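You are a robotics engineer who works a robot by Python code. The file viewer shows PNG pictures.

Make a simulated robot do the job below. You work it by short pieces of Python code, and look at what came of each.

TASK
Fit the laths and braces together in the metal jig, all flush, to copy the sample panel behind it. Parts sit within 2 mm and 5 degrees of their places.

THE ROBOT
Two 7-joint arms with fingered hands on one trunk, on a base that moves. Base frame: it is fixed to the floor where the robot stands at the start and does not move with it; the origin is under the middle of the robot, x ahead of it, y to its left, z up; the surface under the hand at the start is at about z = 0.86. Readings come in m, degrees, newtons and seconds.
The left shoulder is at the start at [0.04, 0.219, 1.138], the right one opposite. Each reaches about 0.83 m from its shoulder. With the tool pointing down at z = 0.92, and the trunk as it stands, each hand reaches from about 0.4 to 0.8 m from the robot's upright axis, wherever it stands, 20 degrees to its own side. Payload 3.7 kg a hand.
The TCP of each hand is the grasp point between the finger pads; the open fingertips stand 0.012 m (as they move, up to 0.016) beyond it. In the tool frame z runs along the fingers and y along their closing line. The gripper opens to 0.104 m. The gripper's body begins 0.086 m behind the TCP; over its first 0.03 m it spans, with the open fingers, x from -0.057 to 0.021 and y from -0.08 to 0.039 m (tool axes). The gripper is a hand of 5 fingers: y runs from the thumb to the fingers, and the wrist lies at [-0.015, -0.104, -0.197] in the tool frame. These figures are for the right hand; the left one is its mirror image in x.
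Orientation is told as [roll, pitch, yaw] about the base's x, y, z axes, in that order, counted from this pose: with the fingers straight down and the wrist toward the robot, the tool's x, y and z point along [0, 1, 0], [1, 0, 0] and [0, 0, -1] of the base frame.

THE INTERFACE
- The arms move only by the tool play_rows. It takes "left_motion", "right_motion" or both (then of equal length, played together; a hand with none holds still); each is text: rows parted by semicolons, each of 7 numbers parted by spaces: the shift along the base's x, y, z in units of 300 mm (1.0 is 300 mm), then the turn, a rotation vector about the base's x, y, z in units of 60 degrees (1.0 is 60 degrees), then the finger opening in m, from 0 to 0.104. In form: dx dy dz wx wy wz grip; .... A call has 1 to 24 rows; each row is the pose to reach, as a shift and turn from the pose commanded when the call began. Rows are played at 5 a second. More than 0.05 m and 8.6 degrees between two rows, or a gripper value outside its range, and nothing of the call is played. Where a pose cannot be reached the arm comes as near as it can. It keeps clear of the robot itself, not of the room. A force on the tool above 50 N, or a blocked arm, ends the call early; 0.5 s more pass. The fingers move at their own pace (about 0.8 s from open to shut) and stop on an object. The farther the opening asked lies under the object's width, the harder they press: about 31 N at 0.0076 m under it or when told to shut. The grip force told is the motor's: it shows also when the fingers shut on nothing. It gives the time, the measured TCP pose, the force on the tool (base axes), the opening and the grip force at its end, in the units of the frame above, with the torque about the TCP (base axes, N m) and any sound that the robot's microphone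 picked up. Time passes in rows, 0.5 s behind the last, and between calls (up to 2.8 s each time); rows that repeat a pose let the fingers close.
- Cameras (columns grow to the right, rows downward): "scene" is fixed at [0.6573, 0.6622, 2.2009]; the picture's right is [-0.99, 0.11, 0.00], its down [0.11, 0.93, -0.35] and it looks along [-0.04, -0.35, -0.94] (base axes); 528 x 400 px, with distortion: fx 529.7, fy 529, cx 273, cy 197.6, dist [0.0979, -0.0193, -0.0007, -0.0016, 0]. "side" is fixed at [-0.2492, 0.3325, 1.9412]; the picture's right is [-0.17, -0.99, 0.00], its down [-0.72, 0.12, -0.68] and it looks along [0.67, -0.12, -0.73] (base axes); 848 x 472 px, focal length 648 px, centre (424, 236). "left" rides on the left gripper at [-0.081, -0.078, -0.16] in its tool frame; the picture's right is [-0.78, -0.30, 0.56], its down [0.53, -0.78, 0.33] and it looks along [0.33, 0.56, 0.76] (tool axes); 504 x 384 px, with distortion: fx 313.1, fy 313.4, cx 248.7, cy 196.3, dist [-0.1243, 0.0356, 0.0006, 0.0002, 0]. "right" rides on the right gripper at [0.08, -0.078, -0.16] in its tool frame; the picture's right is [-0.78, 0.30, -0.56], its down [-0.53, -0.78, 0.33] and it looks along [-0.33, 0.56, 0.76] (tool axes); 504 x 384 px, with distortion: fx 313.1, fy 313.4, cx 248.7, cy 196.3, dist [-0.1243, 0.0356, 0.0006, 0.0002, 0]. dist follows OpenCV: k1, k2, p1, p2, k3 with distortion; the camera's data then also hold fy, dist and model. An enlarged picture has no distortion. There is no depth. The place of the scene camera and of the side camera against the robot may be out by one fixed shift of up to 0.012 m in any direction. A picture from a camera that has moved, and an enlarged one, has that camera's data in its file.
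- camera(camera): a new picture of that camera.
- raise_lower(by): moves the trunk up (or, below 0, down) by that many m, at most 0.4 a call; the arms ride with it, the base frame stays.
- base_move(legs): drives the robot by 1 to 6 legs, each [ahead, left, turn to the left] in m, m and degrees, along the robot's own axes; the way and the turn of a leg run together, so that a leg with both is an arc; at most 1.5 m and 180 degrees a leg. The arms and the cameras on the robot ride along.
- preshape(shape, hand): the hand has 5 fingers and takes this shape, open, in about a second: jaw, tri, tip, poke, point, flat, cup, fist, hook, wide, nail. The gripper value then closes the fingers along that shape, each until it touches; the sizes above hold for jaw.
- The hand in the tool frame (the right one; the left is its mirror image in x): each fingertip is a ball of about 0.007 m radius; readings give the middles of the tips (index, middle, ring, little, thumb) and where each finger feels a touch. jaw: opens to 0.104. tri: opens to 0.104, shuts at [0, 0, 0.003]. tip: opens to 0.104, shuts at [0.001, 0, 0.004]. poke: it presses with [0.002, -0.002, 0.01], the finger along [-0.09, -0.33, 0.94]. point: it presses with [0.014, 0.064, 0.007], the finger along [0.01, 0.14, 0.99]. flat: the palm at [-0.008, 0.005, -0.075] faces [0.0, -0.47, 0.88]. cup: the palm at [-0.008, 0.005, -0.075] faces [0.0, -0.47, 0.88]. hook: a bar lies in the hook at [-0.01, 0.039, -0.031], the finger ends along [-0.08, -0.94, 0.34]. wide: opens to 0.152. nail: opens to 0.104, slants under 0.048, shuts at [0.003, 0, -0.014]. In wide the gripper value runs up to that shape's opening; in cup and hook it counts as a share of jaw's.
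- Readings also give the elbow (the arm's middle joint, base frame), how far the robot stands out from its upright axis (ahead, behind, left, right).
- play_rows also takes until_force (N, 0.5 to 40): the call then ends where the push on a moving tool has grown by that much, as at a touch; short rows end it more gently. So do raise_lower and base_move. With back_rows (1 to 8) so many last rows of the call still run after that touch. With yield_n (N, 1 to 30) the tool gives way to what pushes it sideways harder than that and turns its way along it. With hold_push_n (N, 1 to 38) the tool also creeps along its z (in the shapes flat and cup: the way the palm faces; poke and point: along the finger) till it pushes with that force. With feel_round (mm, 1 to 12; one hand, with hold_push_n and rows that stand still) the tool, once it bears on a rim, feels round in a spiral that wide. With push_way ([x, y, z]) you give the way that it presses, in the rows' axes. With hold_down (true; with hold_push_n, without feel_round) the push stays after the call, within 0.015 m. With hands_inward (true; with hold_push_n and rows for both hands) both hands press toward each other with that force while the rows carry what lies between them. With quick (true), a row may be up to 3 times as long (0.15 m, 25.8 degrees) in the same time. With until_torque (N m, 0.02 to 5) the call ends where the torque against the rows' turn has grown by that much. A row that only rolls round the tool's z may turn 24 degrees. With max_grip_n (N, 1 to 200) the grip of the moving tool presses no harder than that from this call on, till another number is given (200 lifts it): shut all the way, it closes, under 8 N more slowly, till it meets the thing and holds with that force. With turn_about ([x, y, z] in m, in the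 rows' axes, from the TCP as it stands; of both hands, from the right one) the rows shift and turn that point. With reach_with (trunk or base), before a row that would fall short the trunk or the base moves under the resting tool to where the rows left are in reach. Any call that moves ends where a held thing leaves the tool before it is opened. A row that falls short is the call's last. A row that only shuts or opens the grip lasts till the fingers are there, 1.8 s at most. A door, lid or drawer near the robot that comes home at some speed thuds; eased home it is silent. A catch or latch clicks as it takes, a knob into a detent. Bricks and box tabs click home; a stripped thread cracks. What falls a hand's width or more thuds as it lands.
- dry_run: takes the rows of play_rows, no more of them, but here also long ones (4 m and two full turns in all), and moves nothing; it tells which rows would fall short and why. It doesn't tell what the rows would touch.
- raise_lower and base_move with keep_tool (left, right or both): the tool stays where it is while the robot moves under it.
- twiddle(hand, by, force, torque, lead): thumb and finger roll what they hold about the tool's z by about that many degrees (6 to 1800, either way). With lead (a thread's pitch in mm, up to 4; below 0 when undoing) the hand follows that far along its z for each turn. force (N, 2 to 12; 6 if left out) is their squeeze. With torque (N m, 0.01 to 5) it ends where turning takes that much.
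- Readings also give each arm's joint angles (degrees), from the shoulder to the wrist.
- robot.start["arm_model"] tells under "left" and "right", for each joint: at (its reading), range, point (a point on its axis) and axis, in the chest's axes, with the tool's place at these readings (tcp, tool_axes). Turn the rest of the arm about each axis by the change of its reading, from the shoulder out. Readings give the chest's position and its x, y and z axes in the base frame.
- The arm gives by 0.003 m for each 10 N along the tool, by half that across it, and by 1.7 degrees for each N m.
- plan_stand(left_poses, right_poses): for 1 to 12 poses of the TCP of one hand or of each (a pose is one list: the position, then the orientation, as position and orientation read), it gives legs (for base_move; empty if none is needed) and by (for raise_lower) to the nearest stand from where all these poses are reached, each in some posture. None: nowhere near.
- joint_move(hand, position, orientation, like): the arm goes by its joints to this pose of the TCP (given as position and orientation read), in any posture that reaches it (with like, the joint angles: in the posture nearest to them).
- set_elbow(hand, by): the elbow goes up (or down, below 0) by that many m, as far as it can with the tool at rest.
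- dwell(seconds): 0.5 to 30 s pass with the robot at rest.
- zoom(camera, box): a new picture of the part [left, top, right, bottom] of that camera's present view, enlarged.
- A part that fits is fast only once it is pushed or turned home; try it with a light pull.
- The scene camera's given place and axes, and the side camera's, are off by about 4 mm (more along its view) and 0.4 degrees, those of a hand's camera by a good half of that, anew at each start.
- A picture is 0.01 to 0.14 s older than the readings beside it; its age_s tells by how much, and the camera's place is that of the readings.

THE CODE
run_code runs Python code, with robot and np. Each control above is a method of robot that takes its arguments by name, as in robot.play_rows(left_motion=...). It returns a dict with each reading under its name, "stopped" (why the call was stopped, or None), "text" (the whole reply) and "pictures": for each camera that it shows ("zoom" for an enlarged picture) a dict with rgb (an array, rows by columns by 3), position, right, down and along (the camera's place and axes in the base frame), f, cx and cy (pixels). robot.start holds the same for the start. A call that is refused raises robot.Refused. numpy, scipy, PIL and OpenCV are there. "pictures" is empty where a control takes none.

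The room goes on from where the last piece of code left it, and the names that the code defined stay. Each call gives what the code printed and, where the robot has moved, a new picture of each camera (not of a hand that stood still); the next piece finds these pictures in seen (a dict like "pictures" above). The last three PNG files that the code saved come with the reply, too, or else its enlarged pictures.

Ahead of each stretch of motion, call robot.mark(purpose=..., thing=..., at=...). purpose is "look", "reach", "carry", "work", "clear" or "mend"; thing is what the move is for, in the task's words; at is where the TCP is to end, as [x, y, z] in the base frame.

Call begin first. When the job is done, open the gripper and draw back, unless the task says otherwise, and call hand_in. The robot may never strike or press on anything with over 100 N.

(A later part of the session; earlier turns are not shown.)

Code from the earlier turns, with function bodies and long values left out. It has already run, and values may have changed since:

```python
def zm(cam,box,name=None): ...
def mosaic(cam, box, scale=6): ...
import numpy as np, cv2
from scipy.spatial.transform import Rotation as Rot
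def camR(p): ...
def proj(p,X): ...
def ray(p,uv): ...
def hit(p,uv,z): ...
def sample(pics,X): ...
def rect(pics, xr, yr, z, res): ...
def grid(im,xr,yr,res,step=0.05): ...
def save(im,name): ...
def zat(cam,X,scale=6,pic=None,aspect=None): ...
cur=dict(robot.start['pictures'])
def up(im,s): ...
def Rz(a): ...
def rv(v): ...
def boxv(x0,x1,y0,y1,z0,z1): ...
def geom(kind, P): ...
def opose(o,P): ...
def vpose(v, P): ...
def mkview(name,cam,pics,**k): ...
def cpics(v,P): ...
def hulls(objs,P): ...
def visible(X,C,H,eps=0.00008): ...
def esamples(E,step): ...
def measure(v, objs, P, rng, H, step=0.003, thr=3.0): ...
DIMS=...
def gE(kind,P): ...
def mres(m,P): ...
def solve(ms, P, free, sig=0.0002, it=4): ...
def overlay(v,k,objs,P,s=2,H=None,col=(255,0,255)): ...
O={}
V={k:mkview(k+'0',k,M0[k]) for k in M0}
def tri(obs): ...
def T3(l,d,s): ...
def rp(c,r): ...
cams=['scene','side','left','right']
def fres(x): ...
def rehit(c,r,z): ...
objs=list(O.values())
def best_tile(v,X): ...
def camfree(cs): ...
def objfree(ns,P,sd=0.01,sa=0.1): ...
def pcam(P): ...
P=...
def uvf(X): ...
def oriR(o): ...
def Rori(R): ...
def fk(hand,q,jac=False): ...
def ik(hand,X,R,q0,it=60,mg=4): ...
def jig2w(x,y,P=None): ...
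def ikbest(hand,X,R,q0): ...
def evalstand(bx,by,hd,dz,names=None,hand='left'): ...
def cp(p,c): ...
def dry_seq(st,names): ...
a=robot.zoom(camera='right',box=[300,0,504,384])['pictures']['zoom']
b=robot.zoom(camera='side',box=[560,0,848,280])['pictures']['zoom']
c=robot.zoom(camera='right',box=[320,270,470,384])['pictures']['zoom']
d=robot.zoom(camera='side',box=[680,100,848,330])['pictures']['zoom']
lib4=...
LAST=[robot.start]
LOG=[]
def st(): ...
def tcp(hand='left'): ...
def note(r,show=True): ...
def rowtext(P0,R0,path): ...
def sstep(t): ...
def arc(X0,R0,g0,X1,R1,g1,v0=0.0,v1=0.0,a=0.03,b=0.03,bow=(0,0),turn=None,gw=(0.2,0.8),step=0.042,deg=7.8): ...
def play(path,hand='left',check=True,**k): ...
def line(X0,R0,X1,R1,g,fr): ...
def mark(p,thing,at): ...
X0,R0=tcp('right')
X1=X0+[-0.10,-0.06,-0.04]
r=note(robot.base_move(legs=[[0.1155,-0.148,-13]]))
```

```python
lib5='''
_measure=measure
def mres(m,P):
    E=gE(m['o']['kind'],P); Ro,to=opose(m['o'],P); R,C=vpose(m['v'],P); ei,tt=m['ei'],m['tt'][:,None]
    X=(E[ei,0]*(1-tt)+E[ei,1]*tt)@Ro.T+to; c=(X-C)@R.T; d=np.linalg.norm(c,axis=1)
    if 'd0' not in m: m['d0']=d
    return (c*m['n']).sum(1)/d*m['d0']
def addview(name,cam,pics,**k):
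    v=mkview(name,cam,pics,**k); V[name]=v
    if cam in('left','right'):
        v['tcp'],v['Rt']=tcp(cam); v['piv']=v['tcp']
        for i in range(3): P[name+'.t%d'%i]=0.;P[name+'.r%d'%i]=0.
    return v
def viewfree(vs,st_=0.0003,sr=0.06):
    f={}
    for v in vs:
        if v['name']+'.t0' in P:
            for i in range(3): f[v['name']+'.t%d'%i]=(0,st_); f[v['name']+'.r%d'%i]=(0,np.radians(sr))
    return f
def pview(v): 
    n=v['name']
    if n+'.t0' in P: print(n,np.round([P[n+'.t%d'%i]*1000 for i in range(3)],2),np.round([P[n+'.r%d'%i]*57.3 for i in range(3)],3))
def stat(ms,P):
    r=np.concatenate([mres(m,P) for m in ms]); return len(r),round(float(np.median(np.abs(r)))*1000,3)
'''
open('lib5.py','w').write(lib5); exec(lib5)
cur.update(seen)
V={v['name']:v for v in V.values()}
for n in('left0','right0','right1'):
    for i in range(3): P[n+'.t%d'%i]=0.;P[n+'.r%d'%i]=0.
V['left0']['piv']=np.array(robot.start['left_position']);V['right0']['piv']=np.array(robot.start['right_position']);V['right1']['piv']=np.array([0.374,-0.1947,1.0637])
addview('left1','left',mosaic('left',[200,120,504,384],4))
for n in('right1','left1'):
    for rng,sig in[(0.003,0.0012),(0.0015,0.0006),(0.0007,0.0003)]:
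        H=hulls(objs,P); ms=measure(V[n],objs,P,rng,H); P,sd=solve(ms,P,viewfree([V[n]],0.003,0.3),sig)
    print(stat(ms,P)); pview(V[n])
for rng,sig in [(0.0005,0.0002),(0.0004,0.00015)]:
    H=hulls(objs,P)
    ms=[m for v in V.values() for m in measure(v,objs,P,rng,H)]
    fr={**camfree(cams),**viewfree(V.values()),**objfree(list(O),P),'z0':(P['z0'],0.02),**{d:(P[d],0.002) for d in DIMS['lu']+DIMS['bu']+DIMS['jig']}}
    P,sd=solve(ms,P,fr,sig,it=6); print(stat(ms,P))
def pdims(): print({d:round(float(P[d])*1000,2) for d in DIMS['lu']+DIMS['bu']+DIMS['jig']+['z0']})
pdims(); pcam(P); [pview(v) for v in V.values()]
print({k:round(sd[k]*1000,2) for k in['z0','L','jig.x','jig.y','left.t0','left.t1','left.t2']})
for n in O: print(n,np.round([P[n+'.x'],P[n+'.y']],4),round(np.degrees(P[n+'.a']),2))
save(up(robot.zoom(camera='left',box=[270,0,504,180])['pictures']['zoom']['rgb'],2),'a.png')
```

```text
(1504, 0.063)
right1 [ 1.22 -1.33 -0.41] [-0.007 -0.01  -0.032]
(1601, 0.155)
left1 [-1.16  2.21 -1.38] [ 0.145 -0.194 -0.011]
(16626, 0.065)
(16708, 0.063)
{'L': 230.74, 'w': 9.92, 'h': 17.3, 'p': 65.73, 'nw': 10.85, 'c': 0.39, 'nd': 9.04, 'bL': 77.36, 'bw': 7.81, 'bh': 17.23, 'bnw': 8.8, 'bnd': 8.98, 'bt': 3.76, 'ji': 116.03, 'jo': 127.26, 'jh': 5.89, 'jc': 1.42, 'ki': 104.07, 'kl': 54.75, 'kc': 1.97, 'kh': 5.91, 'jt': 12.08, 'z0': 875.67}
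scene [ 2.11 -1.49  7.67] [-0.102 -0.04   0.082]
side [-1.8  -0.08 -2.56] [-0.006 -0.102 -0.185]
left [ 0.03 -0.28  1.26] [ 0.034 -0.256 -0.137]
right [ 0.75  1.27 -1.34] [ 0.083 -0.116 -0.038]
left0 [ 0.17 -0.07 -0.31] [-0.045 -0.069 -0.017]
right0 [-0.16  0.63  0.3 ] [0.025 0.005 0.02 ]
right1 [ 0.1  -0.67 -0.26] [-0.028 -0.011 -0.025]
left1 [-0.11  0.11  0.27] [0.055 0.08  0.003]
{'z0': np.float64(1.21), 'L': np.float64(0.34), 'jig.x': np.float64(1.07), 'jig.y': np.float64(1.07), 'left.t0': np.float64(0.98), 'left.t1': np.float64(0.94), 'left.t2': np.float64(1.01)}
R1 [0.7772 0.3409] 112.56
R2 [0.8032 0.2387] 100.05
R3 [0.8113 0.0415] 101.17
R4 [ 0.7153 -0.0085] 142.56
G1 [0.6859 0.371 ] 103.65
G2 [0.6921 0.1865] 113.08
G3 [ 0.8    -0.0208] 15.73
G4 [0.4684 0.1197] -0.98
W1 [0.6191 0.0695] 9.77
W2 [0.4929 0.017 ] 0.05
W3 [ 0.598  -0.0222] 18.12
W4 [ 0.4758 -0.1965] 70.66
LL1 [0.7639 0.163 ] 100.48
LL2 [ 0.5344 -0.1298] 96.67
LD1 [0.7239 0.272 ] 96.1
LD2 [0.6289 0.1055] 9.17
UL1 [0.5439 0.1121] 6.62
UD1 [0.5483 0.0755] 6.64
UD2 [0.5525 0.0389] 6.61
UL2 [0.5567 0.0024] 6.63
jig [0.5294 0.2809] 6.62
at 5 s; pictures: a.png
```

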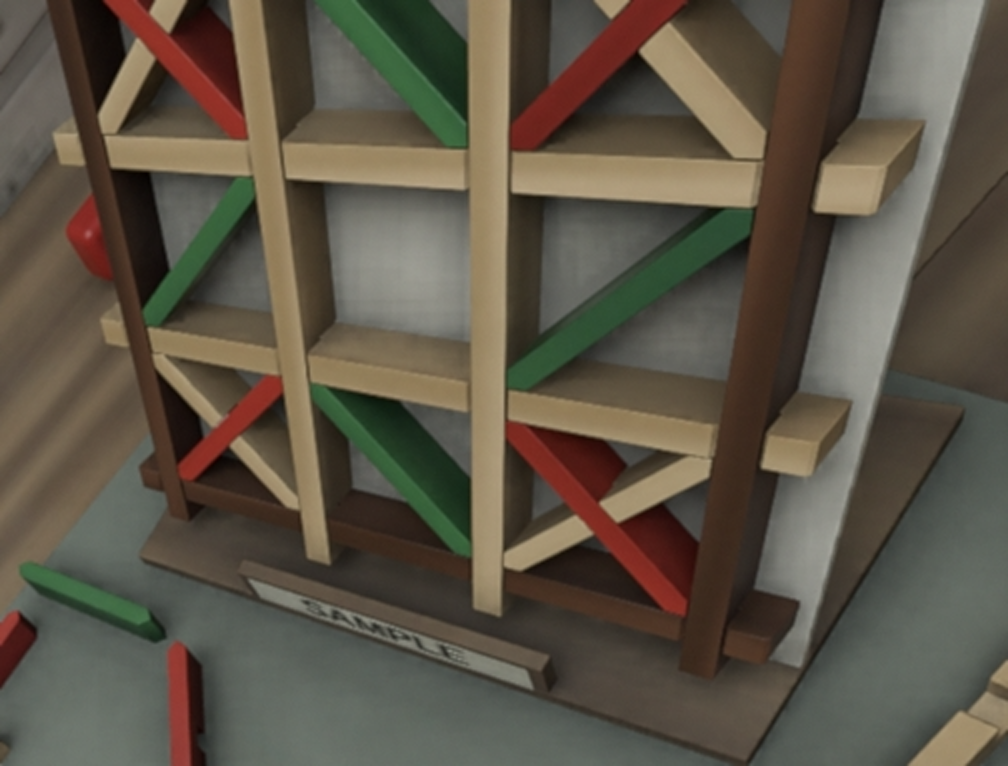

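```python
def pxy(n,off=0): a=P[n+'.a']; return np.array([P[n+'.x']+off*np.cos(a),P[n+'.y']+off*np.sin(a)])
def clear(n,off,psi,g,others=None):
    c=pxy(n,off); y=np.array([np.cos(np.radians(psi)),np.sin(np.radians(psi))]); x=np.array([-y[1],y[0]]); out=[]
    for nm,(tx,ty) in dict(index=(-0.0085,1),middle=(0.009,1),thumb=(0,-1)).items():
        b=c+tx*x+ty*(g/2+0.0075)*y; best=(9,'')
        for m in (others or O):
            if m==n or O[m].get('held'): continue
            k=O[m]['kind']; l=Rz(-P[m+'.a'])[:2,:2]@(b-pxy(m))
            hl,hw=(P['jo'],P['jo']) if k=='jig' else (P['L']/2,P['w']/2) if k[0]=='l' else (P['bL']/2-0.002,P['bw']/2)
            d=np.linalg.norm(np.maximum(np.abs(l)-[hl,hw],0))-0.0075
            best=min(best,(d,m))
        out.append((nm,round(best[0]*1000,1),best[1]))
    return out
for off in(0,-0.008,-0.012): print(off,clear('LL1',off,10.48,0.018))
ZT=P['z0']+P['h']
X0,R0=tcp(); X1=np.array([*pxy('LL1',-0.010),ZT+0.022]); R1=oriR([0,0,np.degrees(P['LL1.a'])-90])
mark('reach','light lath (notches up) at the back',[*X1[:2],ZT-0.001])
r=play(arc(X0,R0,0.102,X1,R1,0.019,a=0,b=0.06,v1=0.005,gw=(0.05,0.7))); print(X1,Rori(R1),r['left_fingertips'],r['left_elbow'])
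```

```text
0 [('index', np.float64(33.0), 'LD1'), ('middle', np.float64(31.0), 'R2'), ('thumb', np.float64(-0.8), 'LD1')]
-0.008 [('index', np.float64(35.2), 'LD1'), ('middle', np.float64(32.1), 'LD1'), ('thumb', np.float64(2.3), 'LD1')]
-0.012 [('index', np.float64(36.8), 'LD1'), ('middle', np.float64(32.4), 'LD1'), ('thumb', np.float64(5.4), 'LD1')]
t 7.9 stop None pos [0.7661, 0.1562, 0.9143] [0.0, 0.2, 10.1] F [0.0, -0.7, -0.1] w 0.0175 grip 0.0 q [60.0, 60.4, -49.6, 83.3, 50.5, -72.8, 40.6] chest [0.101, -0.1551, 1.1344]
[0.7657 0.1532 0.915 ] [ 0.      0.     10.4824] [[-0.0089, 0.0161, 0.0041], [0.0081, 0.0164, 0.0043], [0.0252, -0.0072, -0.055], [0.0368, -0.008, -0.0613], [0.0003, -0.0182, 0.0033]] [0.3985, 0.2784, 1.0603]
at 8 s; pictures: scene, left, side
```

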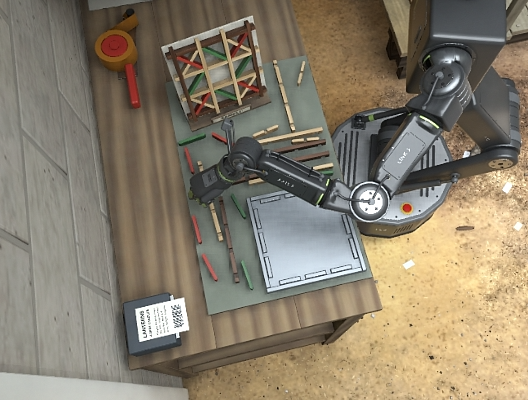

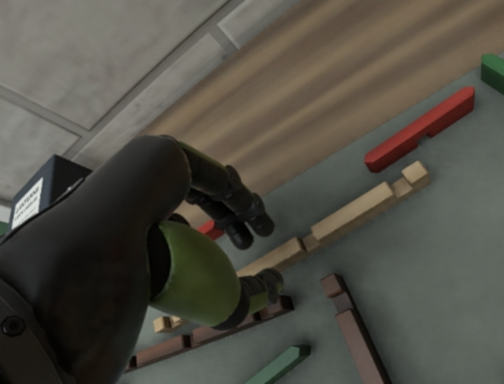

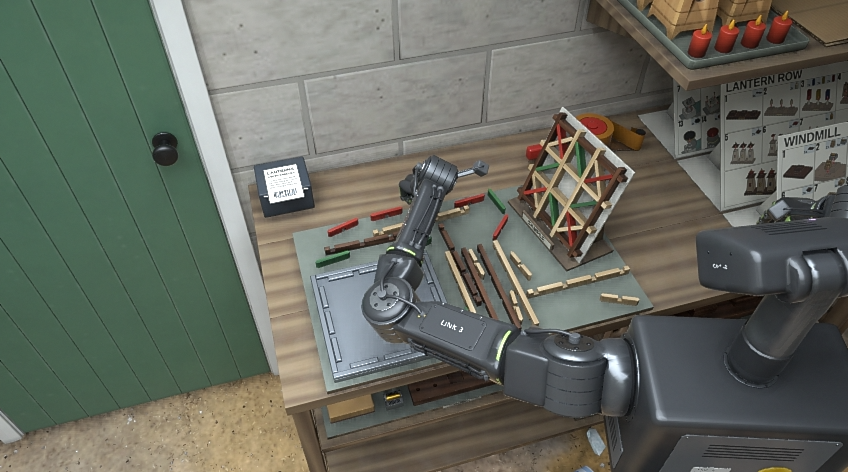

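```python
cur.update(seen)
HP=np.array([[0,228],[60,180],[110,148],[150,132],[180,135],[215,152],[240,170],[268,203],[278,228],[268,240],[254,238],[252,252],[238,253],[220,228],[203,238],[225,255],[240,275],[262,266],[284,266],[287,298],[265,312],[245,326],[222,333],[175,320],[152,309],[140,345],[125,384],[0,384]],np.int32)
HM=np.zeros((384,504),np.uint8); cv2.fillPoly(HM,[HP],1)
RAWL={k:cur['left'][k] for k in('f','fy','cx','cy','dist')}
def handmask(X,C,R):
    uv=np.round(proj(dict(RAWL,position=C,right=R[0],down=R[1],along=R[2]),X)).astype(int)
    return HM[np.clip(uv[:,1],0,383),np.clip(uv[:,0],0,503)]>0
v=addview('left2','left',mosaic('left',[125,45,504,384],3),mask=handmask)
for rng,sig in[(0.003,0.0012),(0.0015,0.0006),(0.0007,0.0003),(0.0004,0.00015)]:
    H=hulls(objs,P); ms=measure(v,objs,P,rng,H); P,sd=solve(ms,P,viewfree([v],0.003,0.3),sig)
print(stat(ms,P)); pview(v)
def bundle(vs,names,n=2,dims=True):
    global P,sd
    oo=[O[k] for k in names]
    for i in range(n):
        H=hulls(oo,P)
        ms=[m for v in vs for m in measure(v,oo,P,0.0004,H)]
        fr={**camfree(cams),**viewfree(vs,0.0004,0.08),**objfree(names,P),'z0':(P['z0'],0.02)}
        if dims: fr.update({d:(P[d],0.002) for d in DIMS['lu']+DIMS['bu']+DIMS['jig']})
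        P,sd=solve(ms,P,fr,0.00015,it=6)
    print(stat(ms,P)); return ms
ms=bundle(list(V.values()),list(O)); pdims(); pcam(P); [pview(v) for v in V.values()]
print({k:round(sd[k]*1000,2) for k in['z0','L','jig.x','jig.y','left.t0','left.t1','left.t2']})
def local(n,P=None):
    P=P or globals()['P']; R,t=opose(O[n],P); X,Rt=tcp(); return Rt.T@(t+R@[0,0,P['h']]-X)
print('lath top middle in tool frame',local('LL1')*1000)
z=robot.zoom(camera='left',box=[190,170,340,330])['pictures']['zoom']; vz=mkview('left2','left',z); vz['piv']=v['piv']
im=overlay(vz,0,objs,P,2.4); X,Rt=tcp(); pz=cpics(vz,P)[0]
for f in st()['left_fingertips']:
    W=X+Rt@np.array(f); u=proj(pz,W)*2.4; cv2.circle(im,(int(u[0]),int(u[1])),int(0.007*pz['f']/((W-pz['position'])@pz['along'])*2.4),(0,255,255),1)
save(im,'a.png')
b=zat('scene',X,6); vz=mkview('scene0','scene',b); im=overlay(vz,0,objs,P,2.4); pz=cpics(vz,P)[0]
for f in st()['left_fingertips']:
    W=X+Rt@np.array(f); u=proj(pz,W)*2.4; cv2.circle(im,(int(u[0]),int(u[1])),int(0.007*pz['f']/((W-pz['position'])@pz['along'])*2.4),(0,255,255),1)
save(im,'b.png')
```

```text
code25:7: RuntimeWarning: invalid value encountered in cast
  uv=np.round(proj(dict(RAWL,position=C,right=R[0],down=R[1],along=R[2]),X)).astype(int)
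(564, 0.071)
left2 [-2.62  1.26  1.48] [0.045 0.121 0.097]
(17268, 0.063)
{'L': 231.98, 'w': 9.97, 'h': 17.39, 'p': 66.08, 'nw': 10.92, 'c': 0.4, 'nd': 9.09, 'bL': 77.78, 'bw': 7.85, 'bh': 17.33, 'bnw': 8.84, 'bnd': 9.02, 'bt': 3.79, 'ji': 116.66, 'jo': 127.94, 'jh': 5.92, 'jc': 1.43, 'ki': 104.63, 'kl': 55.05, 'kc': 1.98, 'kh': 5.94, 'jt': 12.14, 'z0': 873.37}
scene [-0.9   1.    1.52] [-0.099 -0.053  0.052]
side [-4.39 -0.84 -6.52] [-0.009 -0.122 -0.209]
left [-1.63 -0.52  2.52] [ 0.038 -0.223 -0.147]
right [ 0.69  0.17 -0.49] [ 0.091 -0.125 -0.06 ]
left0 [ 0.18  0.25 -0.5 ] [-0.074 -0.061 -0.053]
right0 [0.12 0.82 0.43] [0.013 0.003 0.011]
right1 [-0.13 -0.85 -0.38] [-0.021 -0.004 -0.03 ]
left1 [ 0.18 -0.49  0.13] [ 0.012  0.097 -0.034]
left2 [-0.36  0.26  0.31] [0.057 0.021 0.063]
{'z0': np.float64(1.13), 'L': np.float64(0.25), 'jig.x': np.float64(0.81), 'jig.y': np.float64(0.81), 'left.t0': np.float64(0.91), 'left.t1': np.float64(0.85), 'left.t2': np.float64(0.97)}
lath top middle in tool frame [ 7.8447  3.0706 23.5288]
at 8 s; pictures: a.png, b.png
```

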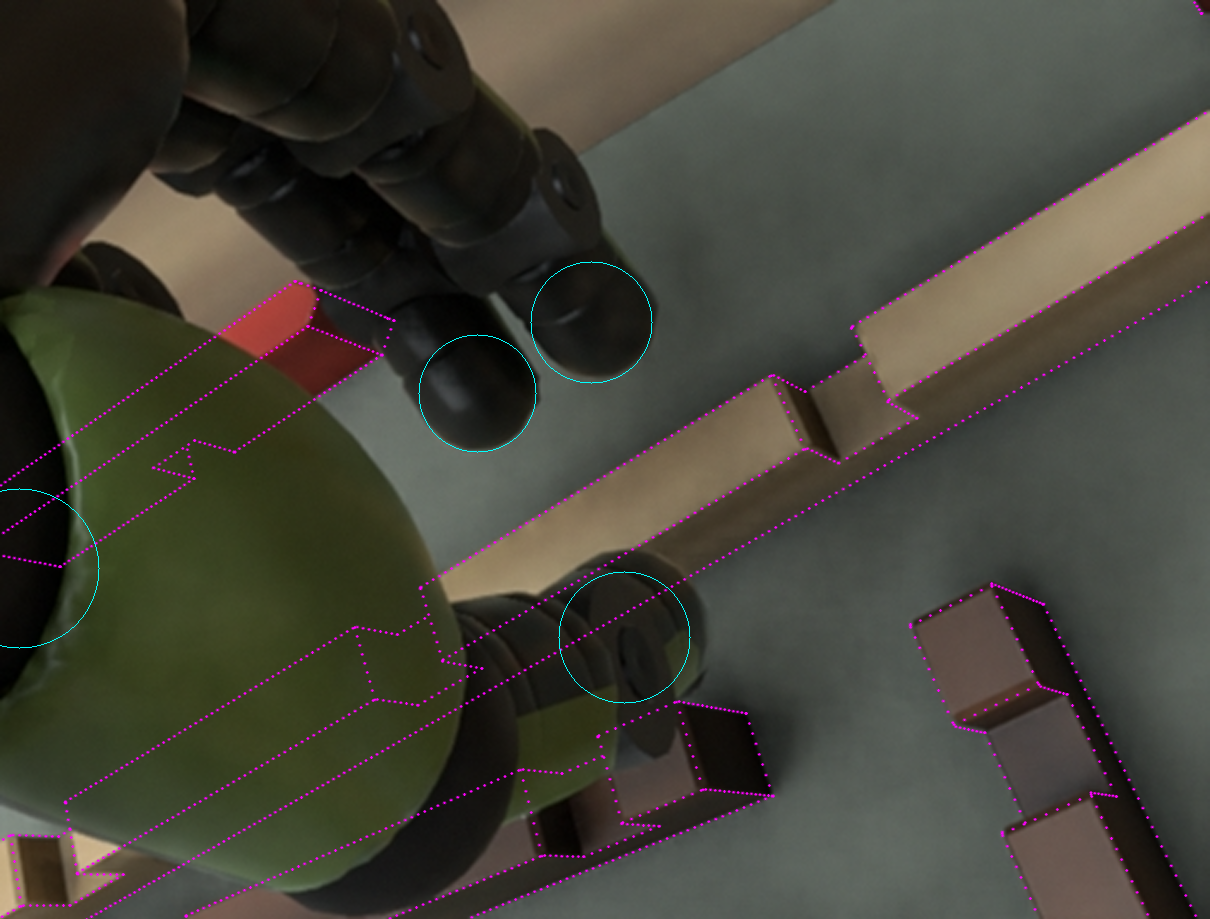

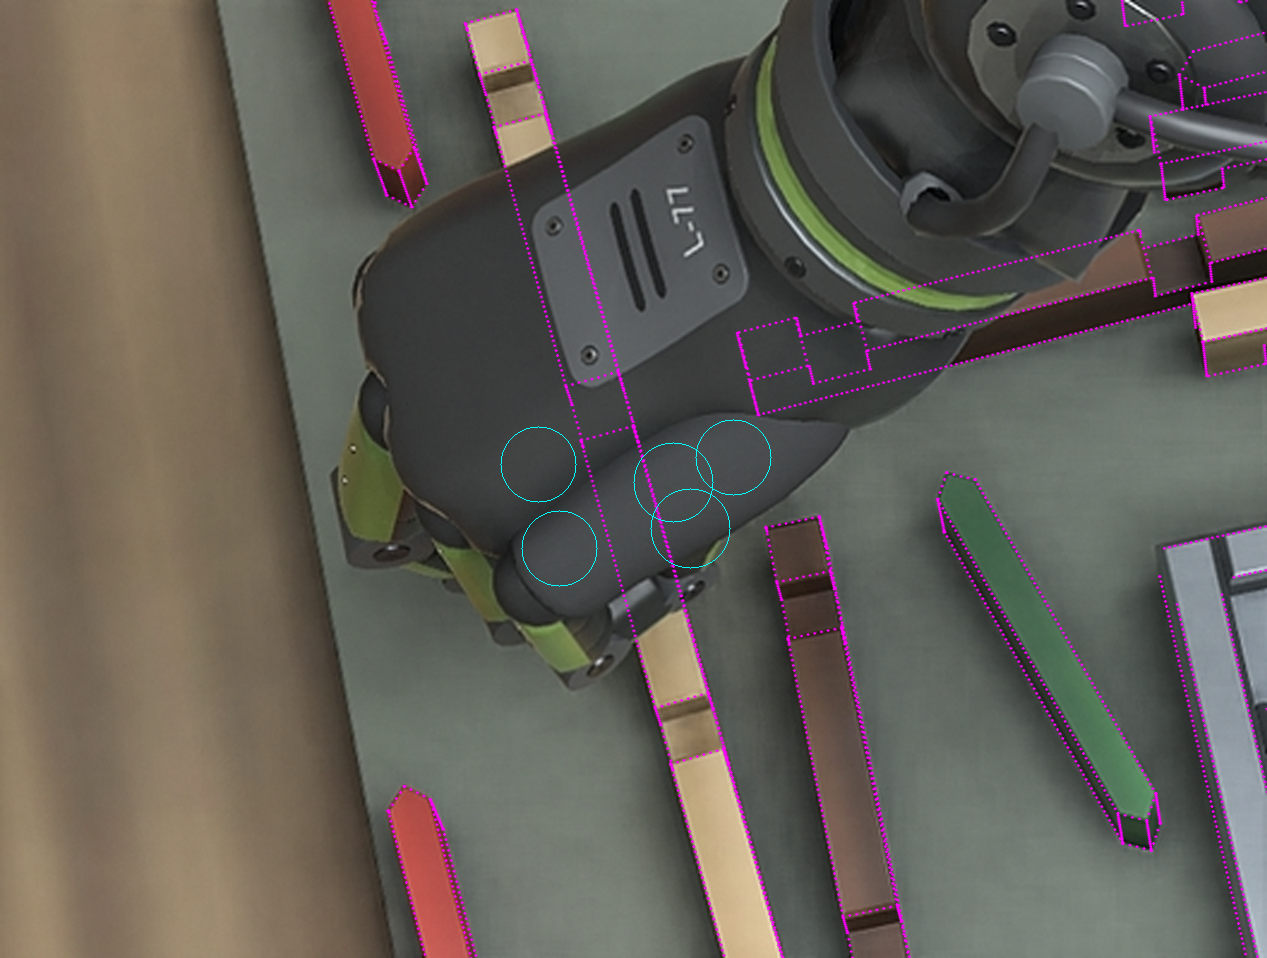

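```python
def clear(n,off,psi,g,others=None):
    c=pxy(n,off); y=np.array([np.cos(np.radians(psi)),np.sin(np.radians(psi))]); x=np.array([-y[1],y[0]]); out=[]
    for nm,(tx,ty,rr) in dict(index=(-0.0085,1,0.0073),middle=(0.0085,1,0.0073),thumb=(0,-1,0.0088)).items():
        b=c+tx*x+ty*(g/2+rr)*y; best=(9,'')
        for m in (others or O):
            if m==n or O[m].get('held'): continue
            k=O[m]['kind']; l=Rz(-P[m+'.a'])[:2,:2]@(b-pxy(m))
            hl,hw=(P['jo'],P['jo']) if k=='jig' else (P['L']/2,P['w']/2) if k[0]=='l' else (P['bL']/2-0.002,P['bw']/2)
            d=np.linalg.norm(np.maximum(np.abs(l)-[hl,hw],0))-rr
            best=min(best,(d,m))
        out.append((nm,round(float(best[0])*1000,1),best[1]))
    return out
def ttcp(v):
    n=v['name']; D=rv([P[n+'.r%d'%i] for i in range(3)])
    return v['tcp']+np.array([P[n+'.t%d'%i] for i in range(3)]),D@v['Rt']
for off in(-0.010,-0.012,-0.014): print(off,clear('LL1',off,10.48,0.019))
def moveby(v,X1,R1,g,fr,**k):
    # go from the pose seen in view v to (X1,R1), both in the fitted frame
    Xt,Rt=ttcp(v); X0,R0=tcp()
    return play(line(X0,R0,X0+(X1-Xt),R1@Rt.T@R0,g,fr),**k)
def downpath(v,X1,R1,g,n=5):
    Xt,Rt=ttcp(v); X0,R0=tcp(); d=X1-Xt; w=Rot.from_matrix(R1@Rt.T).as_rotvec(); path=[]
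    for i in range(1,n+1):
        fz=sstep(i/n*0.85+0.15*(i/n)**0.5) ; fx=min(1,i/2)
        path.append((X0+d*[fx,fx,fz],rv(w*fx)@R0,g))
    return path
ZT=P['z0']+P['h']; X1=np.array([*pxy('LL1',-0.012),ZT-0.0005]); R1=oriR([0,0,np.degrees(P['LL1.a'])-90])
print(ttcp(v)[0],X1)
mark('reach','light lath (notches up) at the back',X1)
r=play(downpath(v,X1,R1,0.019,4),until_force=6); print(X1,Rori(R1),r['left_fingertips'])
```

```text
-0.01 [('index', 36.6, 'LD1'), ('middle', 32.8, 'LD1'), ('thumb', 1.5, 'LD1')]
-0.012 [('index', 37.4, 'LD1'), ('middle', 33.0, 'LD1'), ('thumb', 3.3, 'LD1')]
-0.014 [('index', 38.0, 'LD2'), ('middle', 33.2, 'LD1'), ('thumb', 5.2, 'LD1')]
[0.7657 0.1565 0.9146] [0.7698 0.1526 0.8903]
t 9.9 stop None pos [0.7675, 0.1504, 0.8938] [-0.3, 0.0, 10.7] F [-1.0, 0.3, 0.1] w 0.0175 grip 0.2 q [57.5, 59.6, -50.1, 83.1, 48.4, -70.3, 42.8] chest [0.1009, -0.1551, 1.1344]
[0.7698 0.1526 0.8903] [ 0.      0.     10.4482] [[-0.0089, 0.0161, 0.0041], [0.0081, 0.0164, 0.0043], [0.0252, -0.0072, -0.055], [0.0368, -0.008, -0.0613], [0.0003, -0.0182, 0.0033]]
at 10 s; pictures: scene, left, side
```

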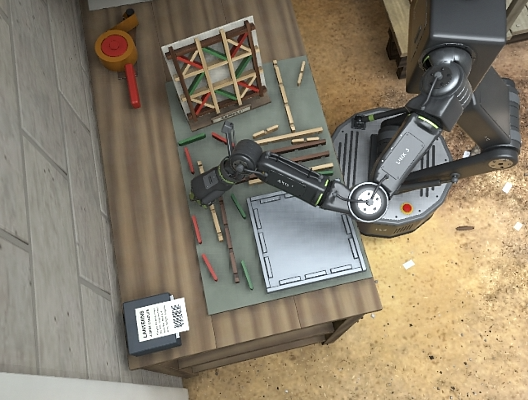

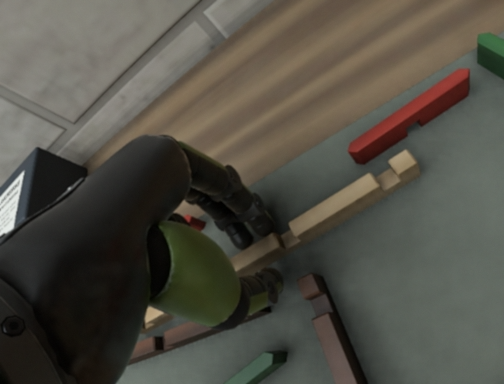

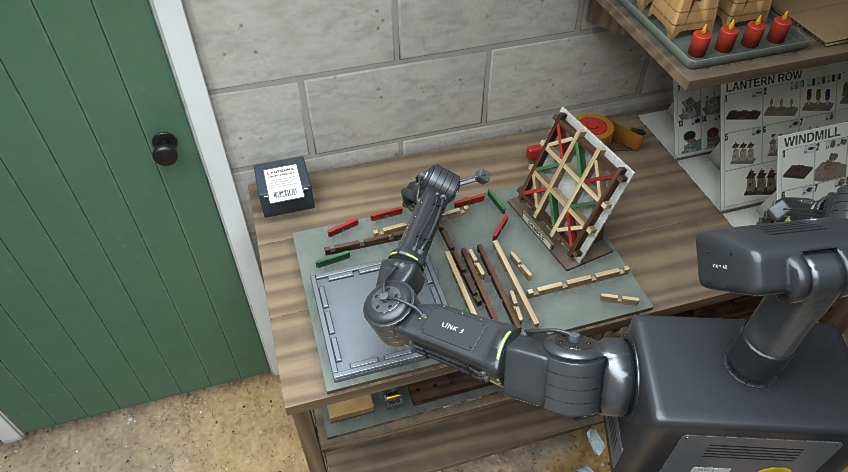

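```python
c=robot.camera(camera='left'); print(c['text']); print(c.keys())
X,R=tcp()
cl=np.array([-0.081,-0.078,-0.16])
for nm,p,s_ in [('start',robot.start['pictures']['left'],robot.start),('left2',V['left2']['pics'][0],LOG[-2]),('r',r['pictures'].get('left'),r),('seen',seen['left'],r),('now',c['pictures']['left'],r)]:
    if p is None: continue
    X=np.array(s_['left_position']);R=oriR(s_['left_orientation'])
    print(nm,p['position'],R.T@(p['position']-X),(camR(p)@R).round(4).ravel())
print(r['text'])
```

```text
taken
dict_keys(['stopped', 'text', 'taken', 'pictures'])
start [0.313  0.2285 1.2852] [-0.0802 -0.078  -0.1603] [-0.776  -0.2958  0.5571  0.5342 -0.7777  0.3312  0.3353  0.5546  0.7615]
left2 [0.7039 0.0634 1.0753] [-0.0805 -0.0781 -0.1607] [-0.7767 -0.2962  0.5558  0.5342 -0.7774  0.3322  0.3337  0.5549  0.762 ]
seen [0.7051 0.0582 1.0525] [-0.0798 -0.0784 -0.1583] [-0.7752 -0.2956  0.5584  0.5355 -0.7764  0.3325  0.3352  0.5567  0.7601]
now [0.7051 0.0582 1.0525] [-0.0798 -0.0784 -0.1583] [-0.7752 -0.2956  0.5584  0.5355 -0.7764  0.3325  0.3352  0.5567  0.7601]
time_s: 9.9
left_position: [0.7675, 0.1504, 0.8938]
left_orientation: [-0.3, 0.0, 10.7]
left_wrist_force: [-1.0, 0.3, 0.1]
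left_ft_torque: [-0.02, 0.01, 0.0]
left_width: 0.0175
left_finger_force: 0.2
left_shape: tri
left_fingertips: [[-0.0089, 0.0161, 0.0041], [0.0081, 0.0164, 0.0043], [0.0252, -0.0072, -0.055], [0.0368, -0.008, -0.0613], [0.0003, -0.0182, 0.0033]]
left_joint angles: [57.5, 59.6, -50.1, 83.1, 48.4, -70.3, 42.8]
left_elbow: [0.3974, 0.2716, 1.0514]
right_position: [0.4198, -0.429, 1.0643]
right_orientation: [-0.2, 0.0, -13.0]
right_wrist_force: [-0.2, 0.5, 0.4]
right_ft_torque: [0.04, -0.05, 0.01]
right_width: 0.1038
right_finger_force: 0.0
right_shape: jaw
right_fingertips: [[0.0064, 0.0578, 0.0028], [-0.0109, 0.0587, 0.0042], [-0.0278, 0.0589, 0.0006], [-0.0425, 0.0567, -0.0185], [0.0, -0.0589, 0.0015]]
right_joint angles: [92.0, 57.5, -59.2, 137.1, 77.7, -103.2, 73.2]
right_elbow: [0.2098, -0.6719, 1.1501]
left joints allow a turn about the tool's z of: [90.0, -100.0]
trunk travel left (down, up): [-0.375, 0.097]
robot x, y, heading: [0.1012, -0.1613, -13.2]
stands out: [0.631, 0.361, 0.557, 0.547]
chest position: [0.1009, -0.1551, 1.1344]
chest axes: [[0.9741, -0.2261, -0.0016], [0.2261, 0.9741, -0.0006], [0.0017, 0.0002, 1.0]]
at 10 s; pictures: none, as the robot has not moved
```

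```python
Mx=np.diag([-1,1,1.])
S=[]
for p,s_,h in [(robot.start['pictures']['left'],robot.start,'left'),(robot.start['pictures']['right'],robot.start,'right'),(V['left1']['pics'][0],LOG[2],'left'),(V['right1']['pics'][0],LOG[1],'right')]:
    X=np.array(s_[h+'_position']);R=oriR(s_[h+'_orientation']); t=R.T@(p['position']-X); C=camR(p)@R
    if h=='right': t=Mx@t; C=Mx@C@Mx
    S.append((t,C)); print(t,C.ravel())
CT=np.mean([s[0] for s in S],0); CR=Rot.from_matrix([s[1] for s in S]).mean().as_matrix(); print(CT,CR)
def cam2tool(p):
    R=camR(p).T@CR; return p['position']-R@CT,R
def tcp(hand='left'):
    if hand!='left': return np.array(st()[hand+'_position']),oriR(st()[hand+'_orientation'])
    cur['left']=robot.camera(camera='left')['pictures']['left']; return cam2tool(cur['left'])
for n in('left0','left1','left2'):
    V[n]['tcp'],V[n]['Rt']=cam2tool(V[n]['pics'][0]); V[n]['piv']=V[n]['tcp']; print(n,V[n]['tcp'],Rori(V[n]['Rt']))
X,R=tcp(); print(X,Rori(R))
v=addview('left3','left',mosaic('left',[125,45,504,384],3),mask=handmask)
def regview(v,oo,wide=True):
    global P
    H=hulls(list(O.values()),P)
    for rng,sig in([(0.002,0.0008)] if wide else [])+[(0.001,0.0004),(0.0006,0.0002),(0.0004,0.00015)]:
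        ms=measure(v,oo,P,rng,H); P,sd=solve(ms,P,viewfree([v],0.001,0.15),sig)
    print('reg',stat(ms,P),end=' '); pview(v)
regview(v,objs)
def local(n,v):
    R,t=opose(O[n],P); X,Rt=ttcp(v); Rl=Rt.T@R
    return np.round(Rt.T@(t+R@[0,0,P['h']]-X)*1000,2),np.round(np.degrees([np.arctan(Rl[1,0]/Rl[0,0]),np.arcsin(Rl[2,0])*np.sign(Rl[0,0]),np.arcsin(Rl[1,2])]),2)
print(local('LL1',v))
```

```text
[-0.0802 -0.078  -0.1603] [-0.776  -0.2958  0.5571  0.5342 -0.7777  0.3312  0.3353  0.5546  0.7615]
[-0.08   -0.0788 -0.1588] [-0.7748 -0.2971  0.558   0.5352 -0.7781  0.3288  0.3365  0.5534  0.7619]
[-0.0799 -0.0786 -0.1603] [-0.776  -0.2951  0.5574  0.5343 -0.7772  0.3324  0.3351  0.5558  0.7608]
[-0.0822 -0.0786 -0.16  ] [-0.7753 -0.2978  0.557   0.5352 -0.7781  0.3289  0.3354  0.5531  0.7626]
[-0.0806 -0.0785 -0.1599] [[-0.7755 -0.2964  0.5574]
 [ 0.5347 -0.7778  0.3304]
 [ 0.3356  0.5542  0.7617]]
left0 [0.3913 0.3087 1.1251] [-0.1356  0.0597  0.0213]
left1 [0.5508 0.0557 1.124 ] [ -0.1451  -0.0235 -13.0895]
left2 [0.7667 0.156  0.9151] [-0.1307  0.1532 10.0843]
[0.7679 0.1512 0.8925] [-0.2883 -0.1632 10.6499]
reg (461, 0.044) left3 [-0.45  0.47 -0.18] [ 0.071 -0.016  0.04 ]
(array([12.55,  2.54,  1.48]), array([ 0.24, -0.22,  0.19]))
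at 10 s; pictures: 176_zoom.png, 177_zoom.png, 178_zoom.png
```

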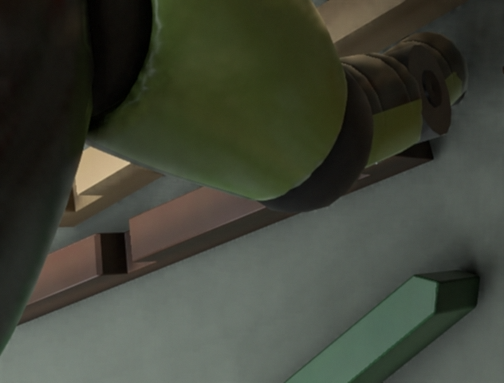

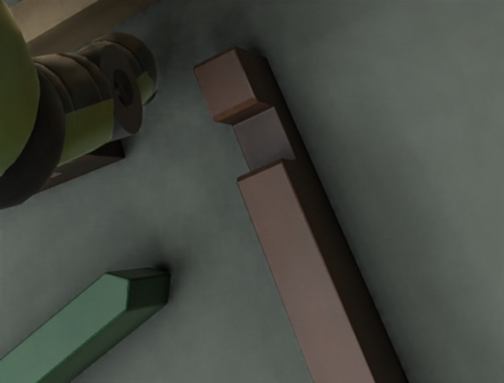

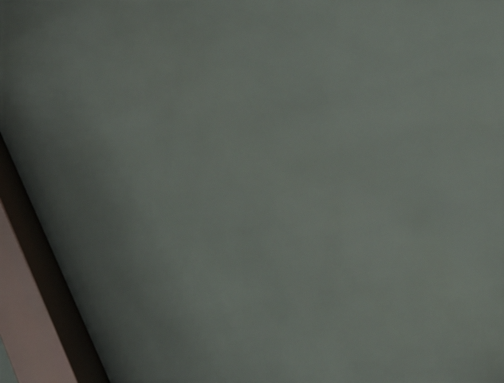

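```python
import re
def cmdpose():
    # commanded TCP, from the fingertips that dry runs report (rounded to mm; dithered for finer figures)
    F=np.array(st()['left_fingertips']); acc=[]
    for k in range(4):
        d=(k-1.5)*0.00025
        t=robot.dry_run(left_motion='%f %f %f 0 0 0 %f'%(d/0.3,d/0.3,d/0.3,G[0]))['text']
        acc.append(np.array(eval(t.split('(base frame): ')[1].split('\n')[0]))-d)
    W=np.mean(acc,0); X,R=tcp()
    return (W-F@R.T)
G=[0.019]
print(cmdpose(),tcp()[0])
def fkw(s_):
    x,r=fk('left',s_['left_joint angles']); A=np.array(s_['chest axes']).T
    return np.array(s_['chest position'])+A@x,Rori(A@r)
for s_ in [robot.start]+LOG: print(fkw(s_),s_['left_position'],s_['left_orientation'])
```

```text
[[0.7683 0.1495 0.8923]
 [0.7679 0.1495 0.8925]
 [0.7684 0.1491 0.8924]
 [0.7681 0.1495 0.8922]
 [0.7687 0.1493 0.8924]] [0.7679 0.1512 0.8925]
(array([0.3901, 0.3066, 1.1263]), array([-0.0303, -0.0129, -0.0654])) [0.3907, 0.3084, 1.1246] [-0.1, 0.1, 0.0]
(array([0.3895, 0.3058, 1.126 ]), array([-0.0204, -0.0604, -0.0487])) [0.3908, 0.308, 1.1245] [-0.1, 0.1, 0.0]
(array([0.3894, 0.3058, 1.126 ]), array([-0.0204, -0.0604, -0.0487])) [0.3907, 0.308, 1.1245] [-0.1, 0.1, 0.0]
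(array([0.5471, 0.0541, 1.1261]), array([  0.0191,   0.0895, -13.1429])) [0.5504, 0.0552, 1.1234] [-0.1, 0.1, -13.1]
(array([0.7636, 0.1548, 0.9169]), array([-0.1193,  0.1377, 10.1509])) [0.7661, 0.1562, 0.9143] [0.0, 0.2, 10.1]
(array([0.7649, 0.1502, 0.8943]), array([-0.1857, -0.2219, 10.6545])) [0.7675, 0.1504, 0.8938] [-0.3, 0.0, 10.7]
at 10 s; pictures: scene, side
```

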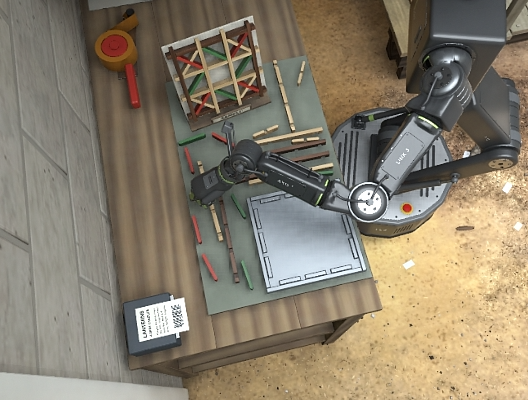

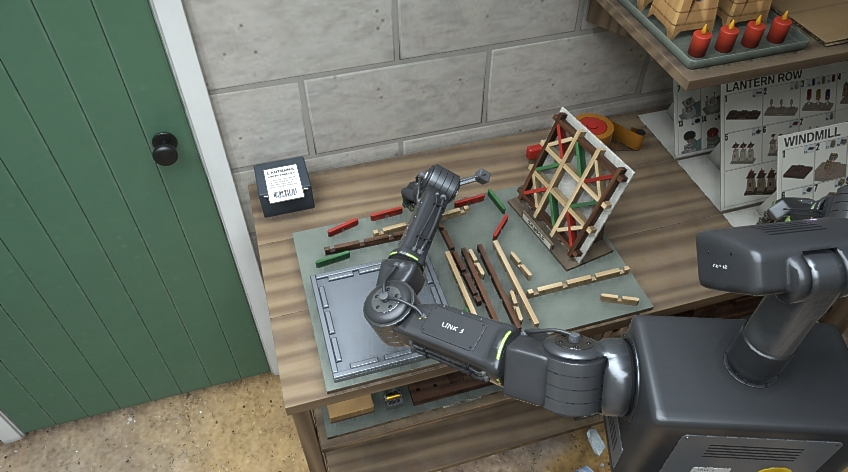

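```python
Xt,Rt=ttcp(v); X0,R0=tcp(); loc=local('LL1',v)[0]/1000
d=Rt@np.array([0,loc[1]+0.0002,loc[2]+0.0005]); print(d)
mark('reach','light lath (notches up) at the back',X0+d)
r=play([(X0+d*0.6,R0,0.019),(X0+d,R0,0.0175),(X0+d,R0,0.015)],check=False); G[0]=0.015
print('aim',X0+d,'now',tcp()[0])
```

```text
[ 0.0027  0.0005 -0.002 ]
t 11.0 stop None pos [0.7708, 0.1513, 0.8907] [-0.3, 0.0, 10.7] F [0.2, -0.4, -0.5] w 0.0146 grip 0.1 q [57.6, 59.0, -50.1, 82.0, 48.2, -69.9, 42.3] chest [0.101, -0.1551, 1.1344]
aim [0.7706 0.1517 0.8905] now [0.7727 0.1507 0.8898]
at 11 s; pictures: scene, left, side
```

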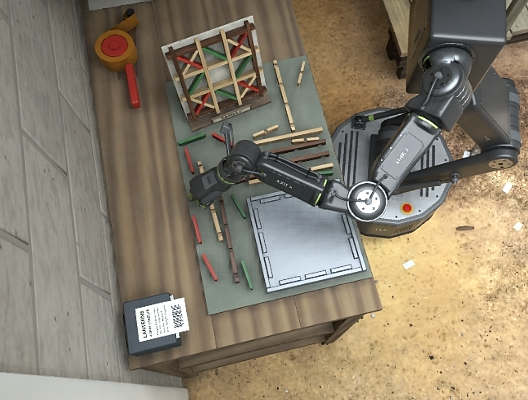

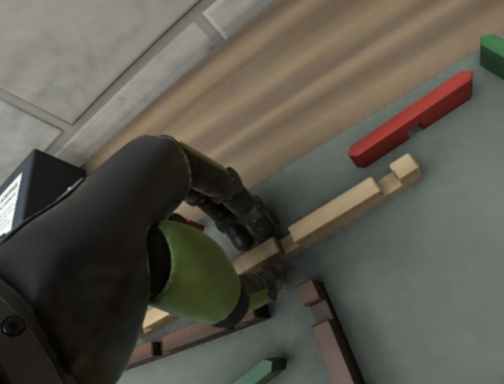

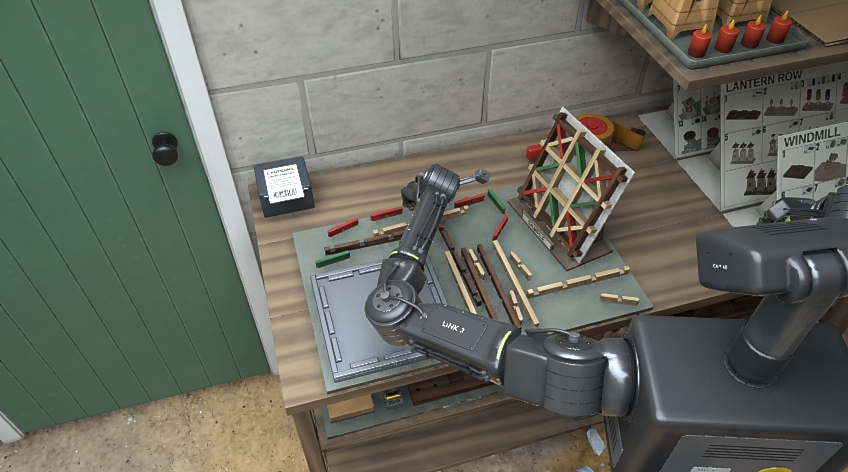

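```python
print('now',tcp()[0],Rori(tcp()[1]),r['left_fingertips'])
NV=[4]
def look(box=[125,45,504,384],sc=3):
    n='left%d'%NV[0]; NV[0]+=1
    return addview(n,'left',mosaic('left',box,sc),mask=handmask)
v=look(); regview(v,objs); print(local('LL1',v))
def closeup(v,box=[190,170,340,330],name='a.png',oo=None,s=2.2,tips=True):
    z=robot.zoom(camera='left',box=box)['pictures']['zoom']; vz=mkview(v['name'],'left',z); vz['piv']=v['piv']
    im=overlay(vz,0,oo or objs,P,s); X,Rt=ttcp(v); pz=cpics(vz,P)[0]
    if tips:
      for f,rr in zip(st()['left_fingertips'],[.007,.007,0,0,.0085]):
        W=X+Rt@np.array(f); u=proj(pz,W)*s; cv2.circle(im,(int(u[0]),int(u[1])),int(rr*pz['f']/((W-pz['position'])@pz['along'])*s),(0,255,255),1)
    save(im,name)
closeup(v)
```

```text
now [0.7727 0.1507 0.8898] [-0.3285 -0.2998 10.623 ] [[-0.0083, 0.0136, 0.0041], [0.0089, 0.0146, 0.0036], [0.0252, -0.0072, -0.055], [0.0368, -0.008, -0.0613], [-0.0003, -0.0158, 0.0026]]
reg (471, 0.044) left4 [-1.64  0.76  0.57] [0.059 0.045 0.025]
(array([13.38, -0.92, -0.46]), array([ 0.2 , -0.26,  0.27]))
at 11 s; pictures: a.png
```

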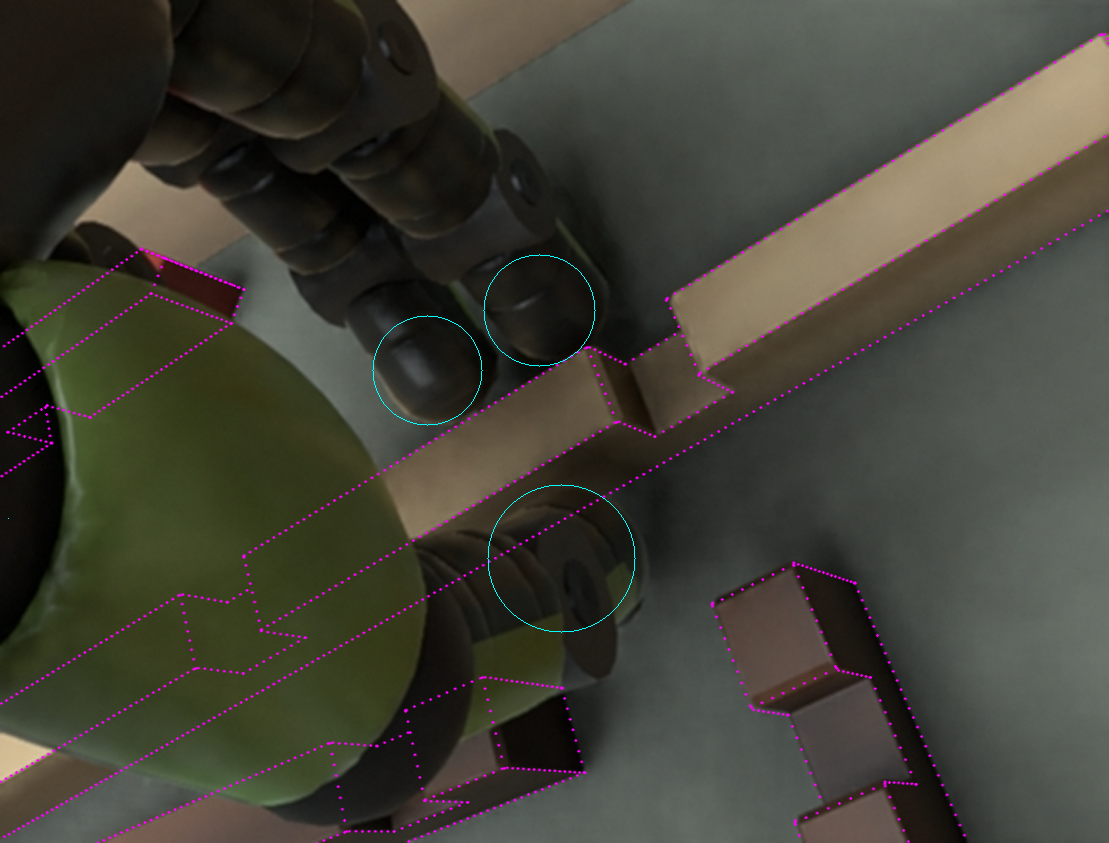

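```python
X0,R0=tcp()
mark('reach','light lath (notches up): grip it',X0)
r=play([(X0,R0,0.0)],check=False,max_grip_n=12); G[0]=0.0; print(r['text'])
```

```text
t 11.9 stop None pos [0.7708, 0.1516, 0.8905] [-0.3, 0.0, 10.7] F [-0.3, 0.7, 0.3] w 0.0061 grip 11.2 q [57.6, 59.0, -50.2, 82.0, 48.2, -69.9, 42.3] chest [0.1011, -0.1551, 1.1343]
   | left_mean force: [0.25, 0.2, 0.27]
   | left_touch: [[-0.0095, 0.0027, 0.004], [0.0092, 0.0046, 0.0031], -, -, [-0.0002, -0.0057, 0.0032]]
   | right_mean force: [0.37, 0.06, -0.21]
time_s: 11.9
left_position: [0.7708, 0.1516, 0.8905]
left_orientation: [-0.3, 0.0, 10.7]
left_wrist_force: [-0.3, 0.7, 0.3]
left_mean force: [0.25, 0.2, 0.27]
left_ft_torque: [-0.01, 0.01, -0.02]
left_width: 0.0061
left_finger_force: 11.2
left_shape: tri
left_fingertips: [[-0.0089, 0.0081, 0.004], [0.009, 0.0093, 0.0048], [0.0242, -0.0072, -0.0564], [0.0361, -0.0082, -0.0633], [0.0003, -0.0114, 0.0032]]
left_touch: [[-0.0095, 0.0027, 0.004], [0.0092, 0.0046, 0.0031], -, -, [-0.0002, -0.0057, 0.0032]]
left_joint angles: [57.6, 59.0, -50.2, 82.0, 48.2, -69.9, 42.3]
left_elbow: [0.4001, 0.2684, 1.0508]
right_position: [0.4199, -0.429, 1.0642]
right_orientation: [-0.2, 0.0, -13.0]
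right_wrist_force: [-0.3, 0.4, -0.2]
right_mean force: [0.37, 0.06, -0.21]
right_ft_torque: [0.03, -0.04, 0.01]
right_width: 0.1038
right_finger_force: 0.1
right_shape: jaw
right_fingertips: [[0.0064, 0.0578, 0.0028], [-0.0109, 0.0587, 0.0042], [-0.0278, 0.0589, 0.0006], [-0.0425, 0.0567, -0.0185], [0.0, -0.0589, 0.0015]]
right_joint angles: [92.0, 57.5, -59.2, 137.1, 77.7, -103.2, 73.2]
right_elbow: [0.2111, -0.6733, 1.1527]
left joints allow a turn about the tool's z of: [80.0, -100.0]
trunk travel left (down, up): [-0.375, 0.097]
robot x, y, heading: [0.1012, -0.1613, -13.2]
stands out: [0.63, 0.361, 0.555, 0.547]
chest position: [0.1011, -0.1551, 1.1343]
chest axes: [[0.9741, -0.2261, -0.0017], [0.2261, 0.9741, -0.0007], [0.0018, 0.0003, 1.0]]
at 12 s; pictures: scene, left, side
```

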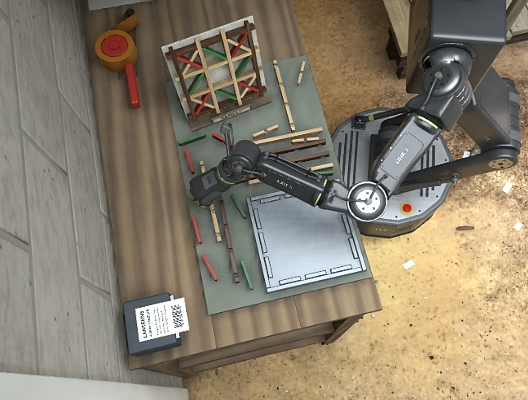

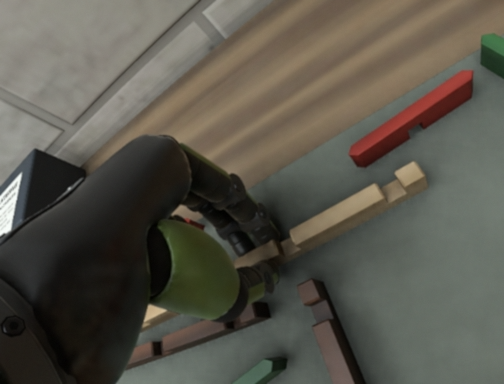

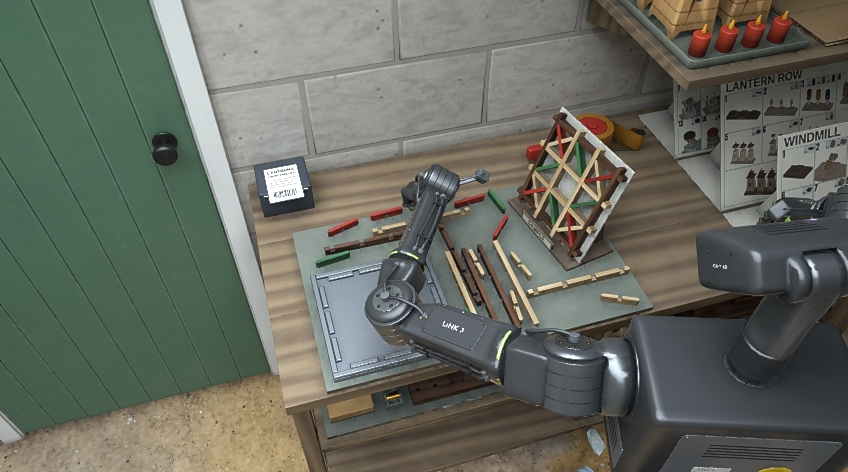

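```python
def fitheld(n,vs,rngs=((0.002,0.0008),(0.001,0.0004),(0.0006,0.0002),(0.0004,0.00015)),sdp=0.002,sda=0.04):
    global P,sd
    for k in('z','rx','ry'): P.setdefault(n+'.'+k,0.)
    pri={n+'.'+k:(P[n+'.'+k],sdp if k in'xyz' else sda) for k in('x','y','z','a','rx','ry')}
    for rng,sig in rngs:
        H=hulls(list(O.values()),P); ms=[m for v in vs for m in measure(v,[O[n]],P,rng,H,step=0.002)]
        P,sd=solve(ms,P,pri,sig)
    print('fit',n,[(m['v']['cam'],)+stat([m],P) for m in ms],'sd',np.round([sd[n+'.'+k]*1000 for k in'xyz'],2),np.round([sd[n+'.'+k]*57.3 for k in('a','rx','ry')],2))
def ppose(n): return np.round([P[n+'.x']*1000,P[n+'.y']*1000,P.get(n+'.z',0)*1000,np.degrees(P[n+'.a']),np.degrees(P.get(n+'.rx',0)),np.degrees(P.get(n+'.ry',0))],2)
def fixedview(cam,Xs,sc=6):
    n=cam+str(NV[0]); NV[0]+=1
    return mkview(n,cam,[zat(cam,X,sc,pic=cpics(mkview('t',cam,robot.start['pictures'][cam]),P)[0]) for X in Xs])
v=look(); regview(v,[o for o in objs if o['name']!='LL1']); print(ppose('LL1'))
vs=fixedview('scene',[[*pxy('LL1',0.05),0.89],[*pxy('LL1',-0.05),0.89]]); vd=fixedview('side',[[*pxy('LL1'),0.89]])
fitheld('LL1',[v,vs,vd]); print(ppose('LL1'),local('LL1',v)); closeup(v)
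```

```text
reg (315, 0.042) left5 [-1.66  0.72  0.48] [0.023 0.014 0.014]
[767.67 164.45   0.   100.45   0.     0.  ]
fit LL1 [('left', 50, 0.154), ('scene', 138, 0.323), ('side', 140, 0.32)] sd [0.16 0.07 0.15] [0.08 0.58 0.1 ]
[768.45 164.56  -1.15 100.1    1.62   0.09] (array([13.02,  0.36,  0.42]), array([ 0.57, -0.18,  1.89]))
at 12 s; pictures: a.png
```

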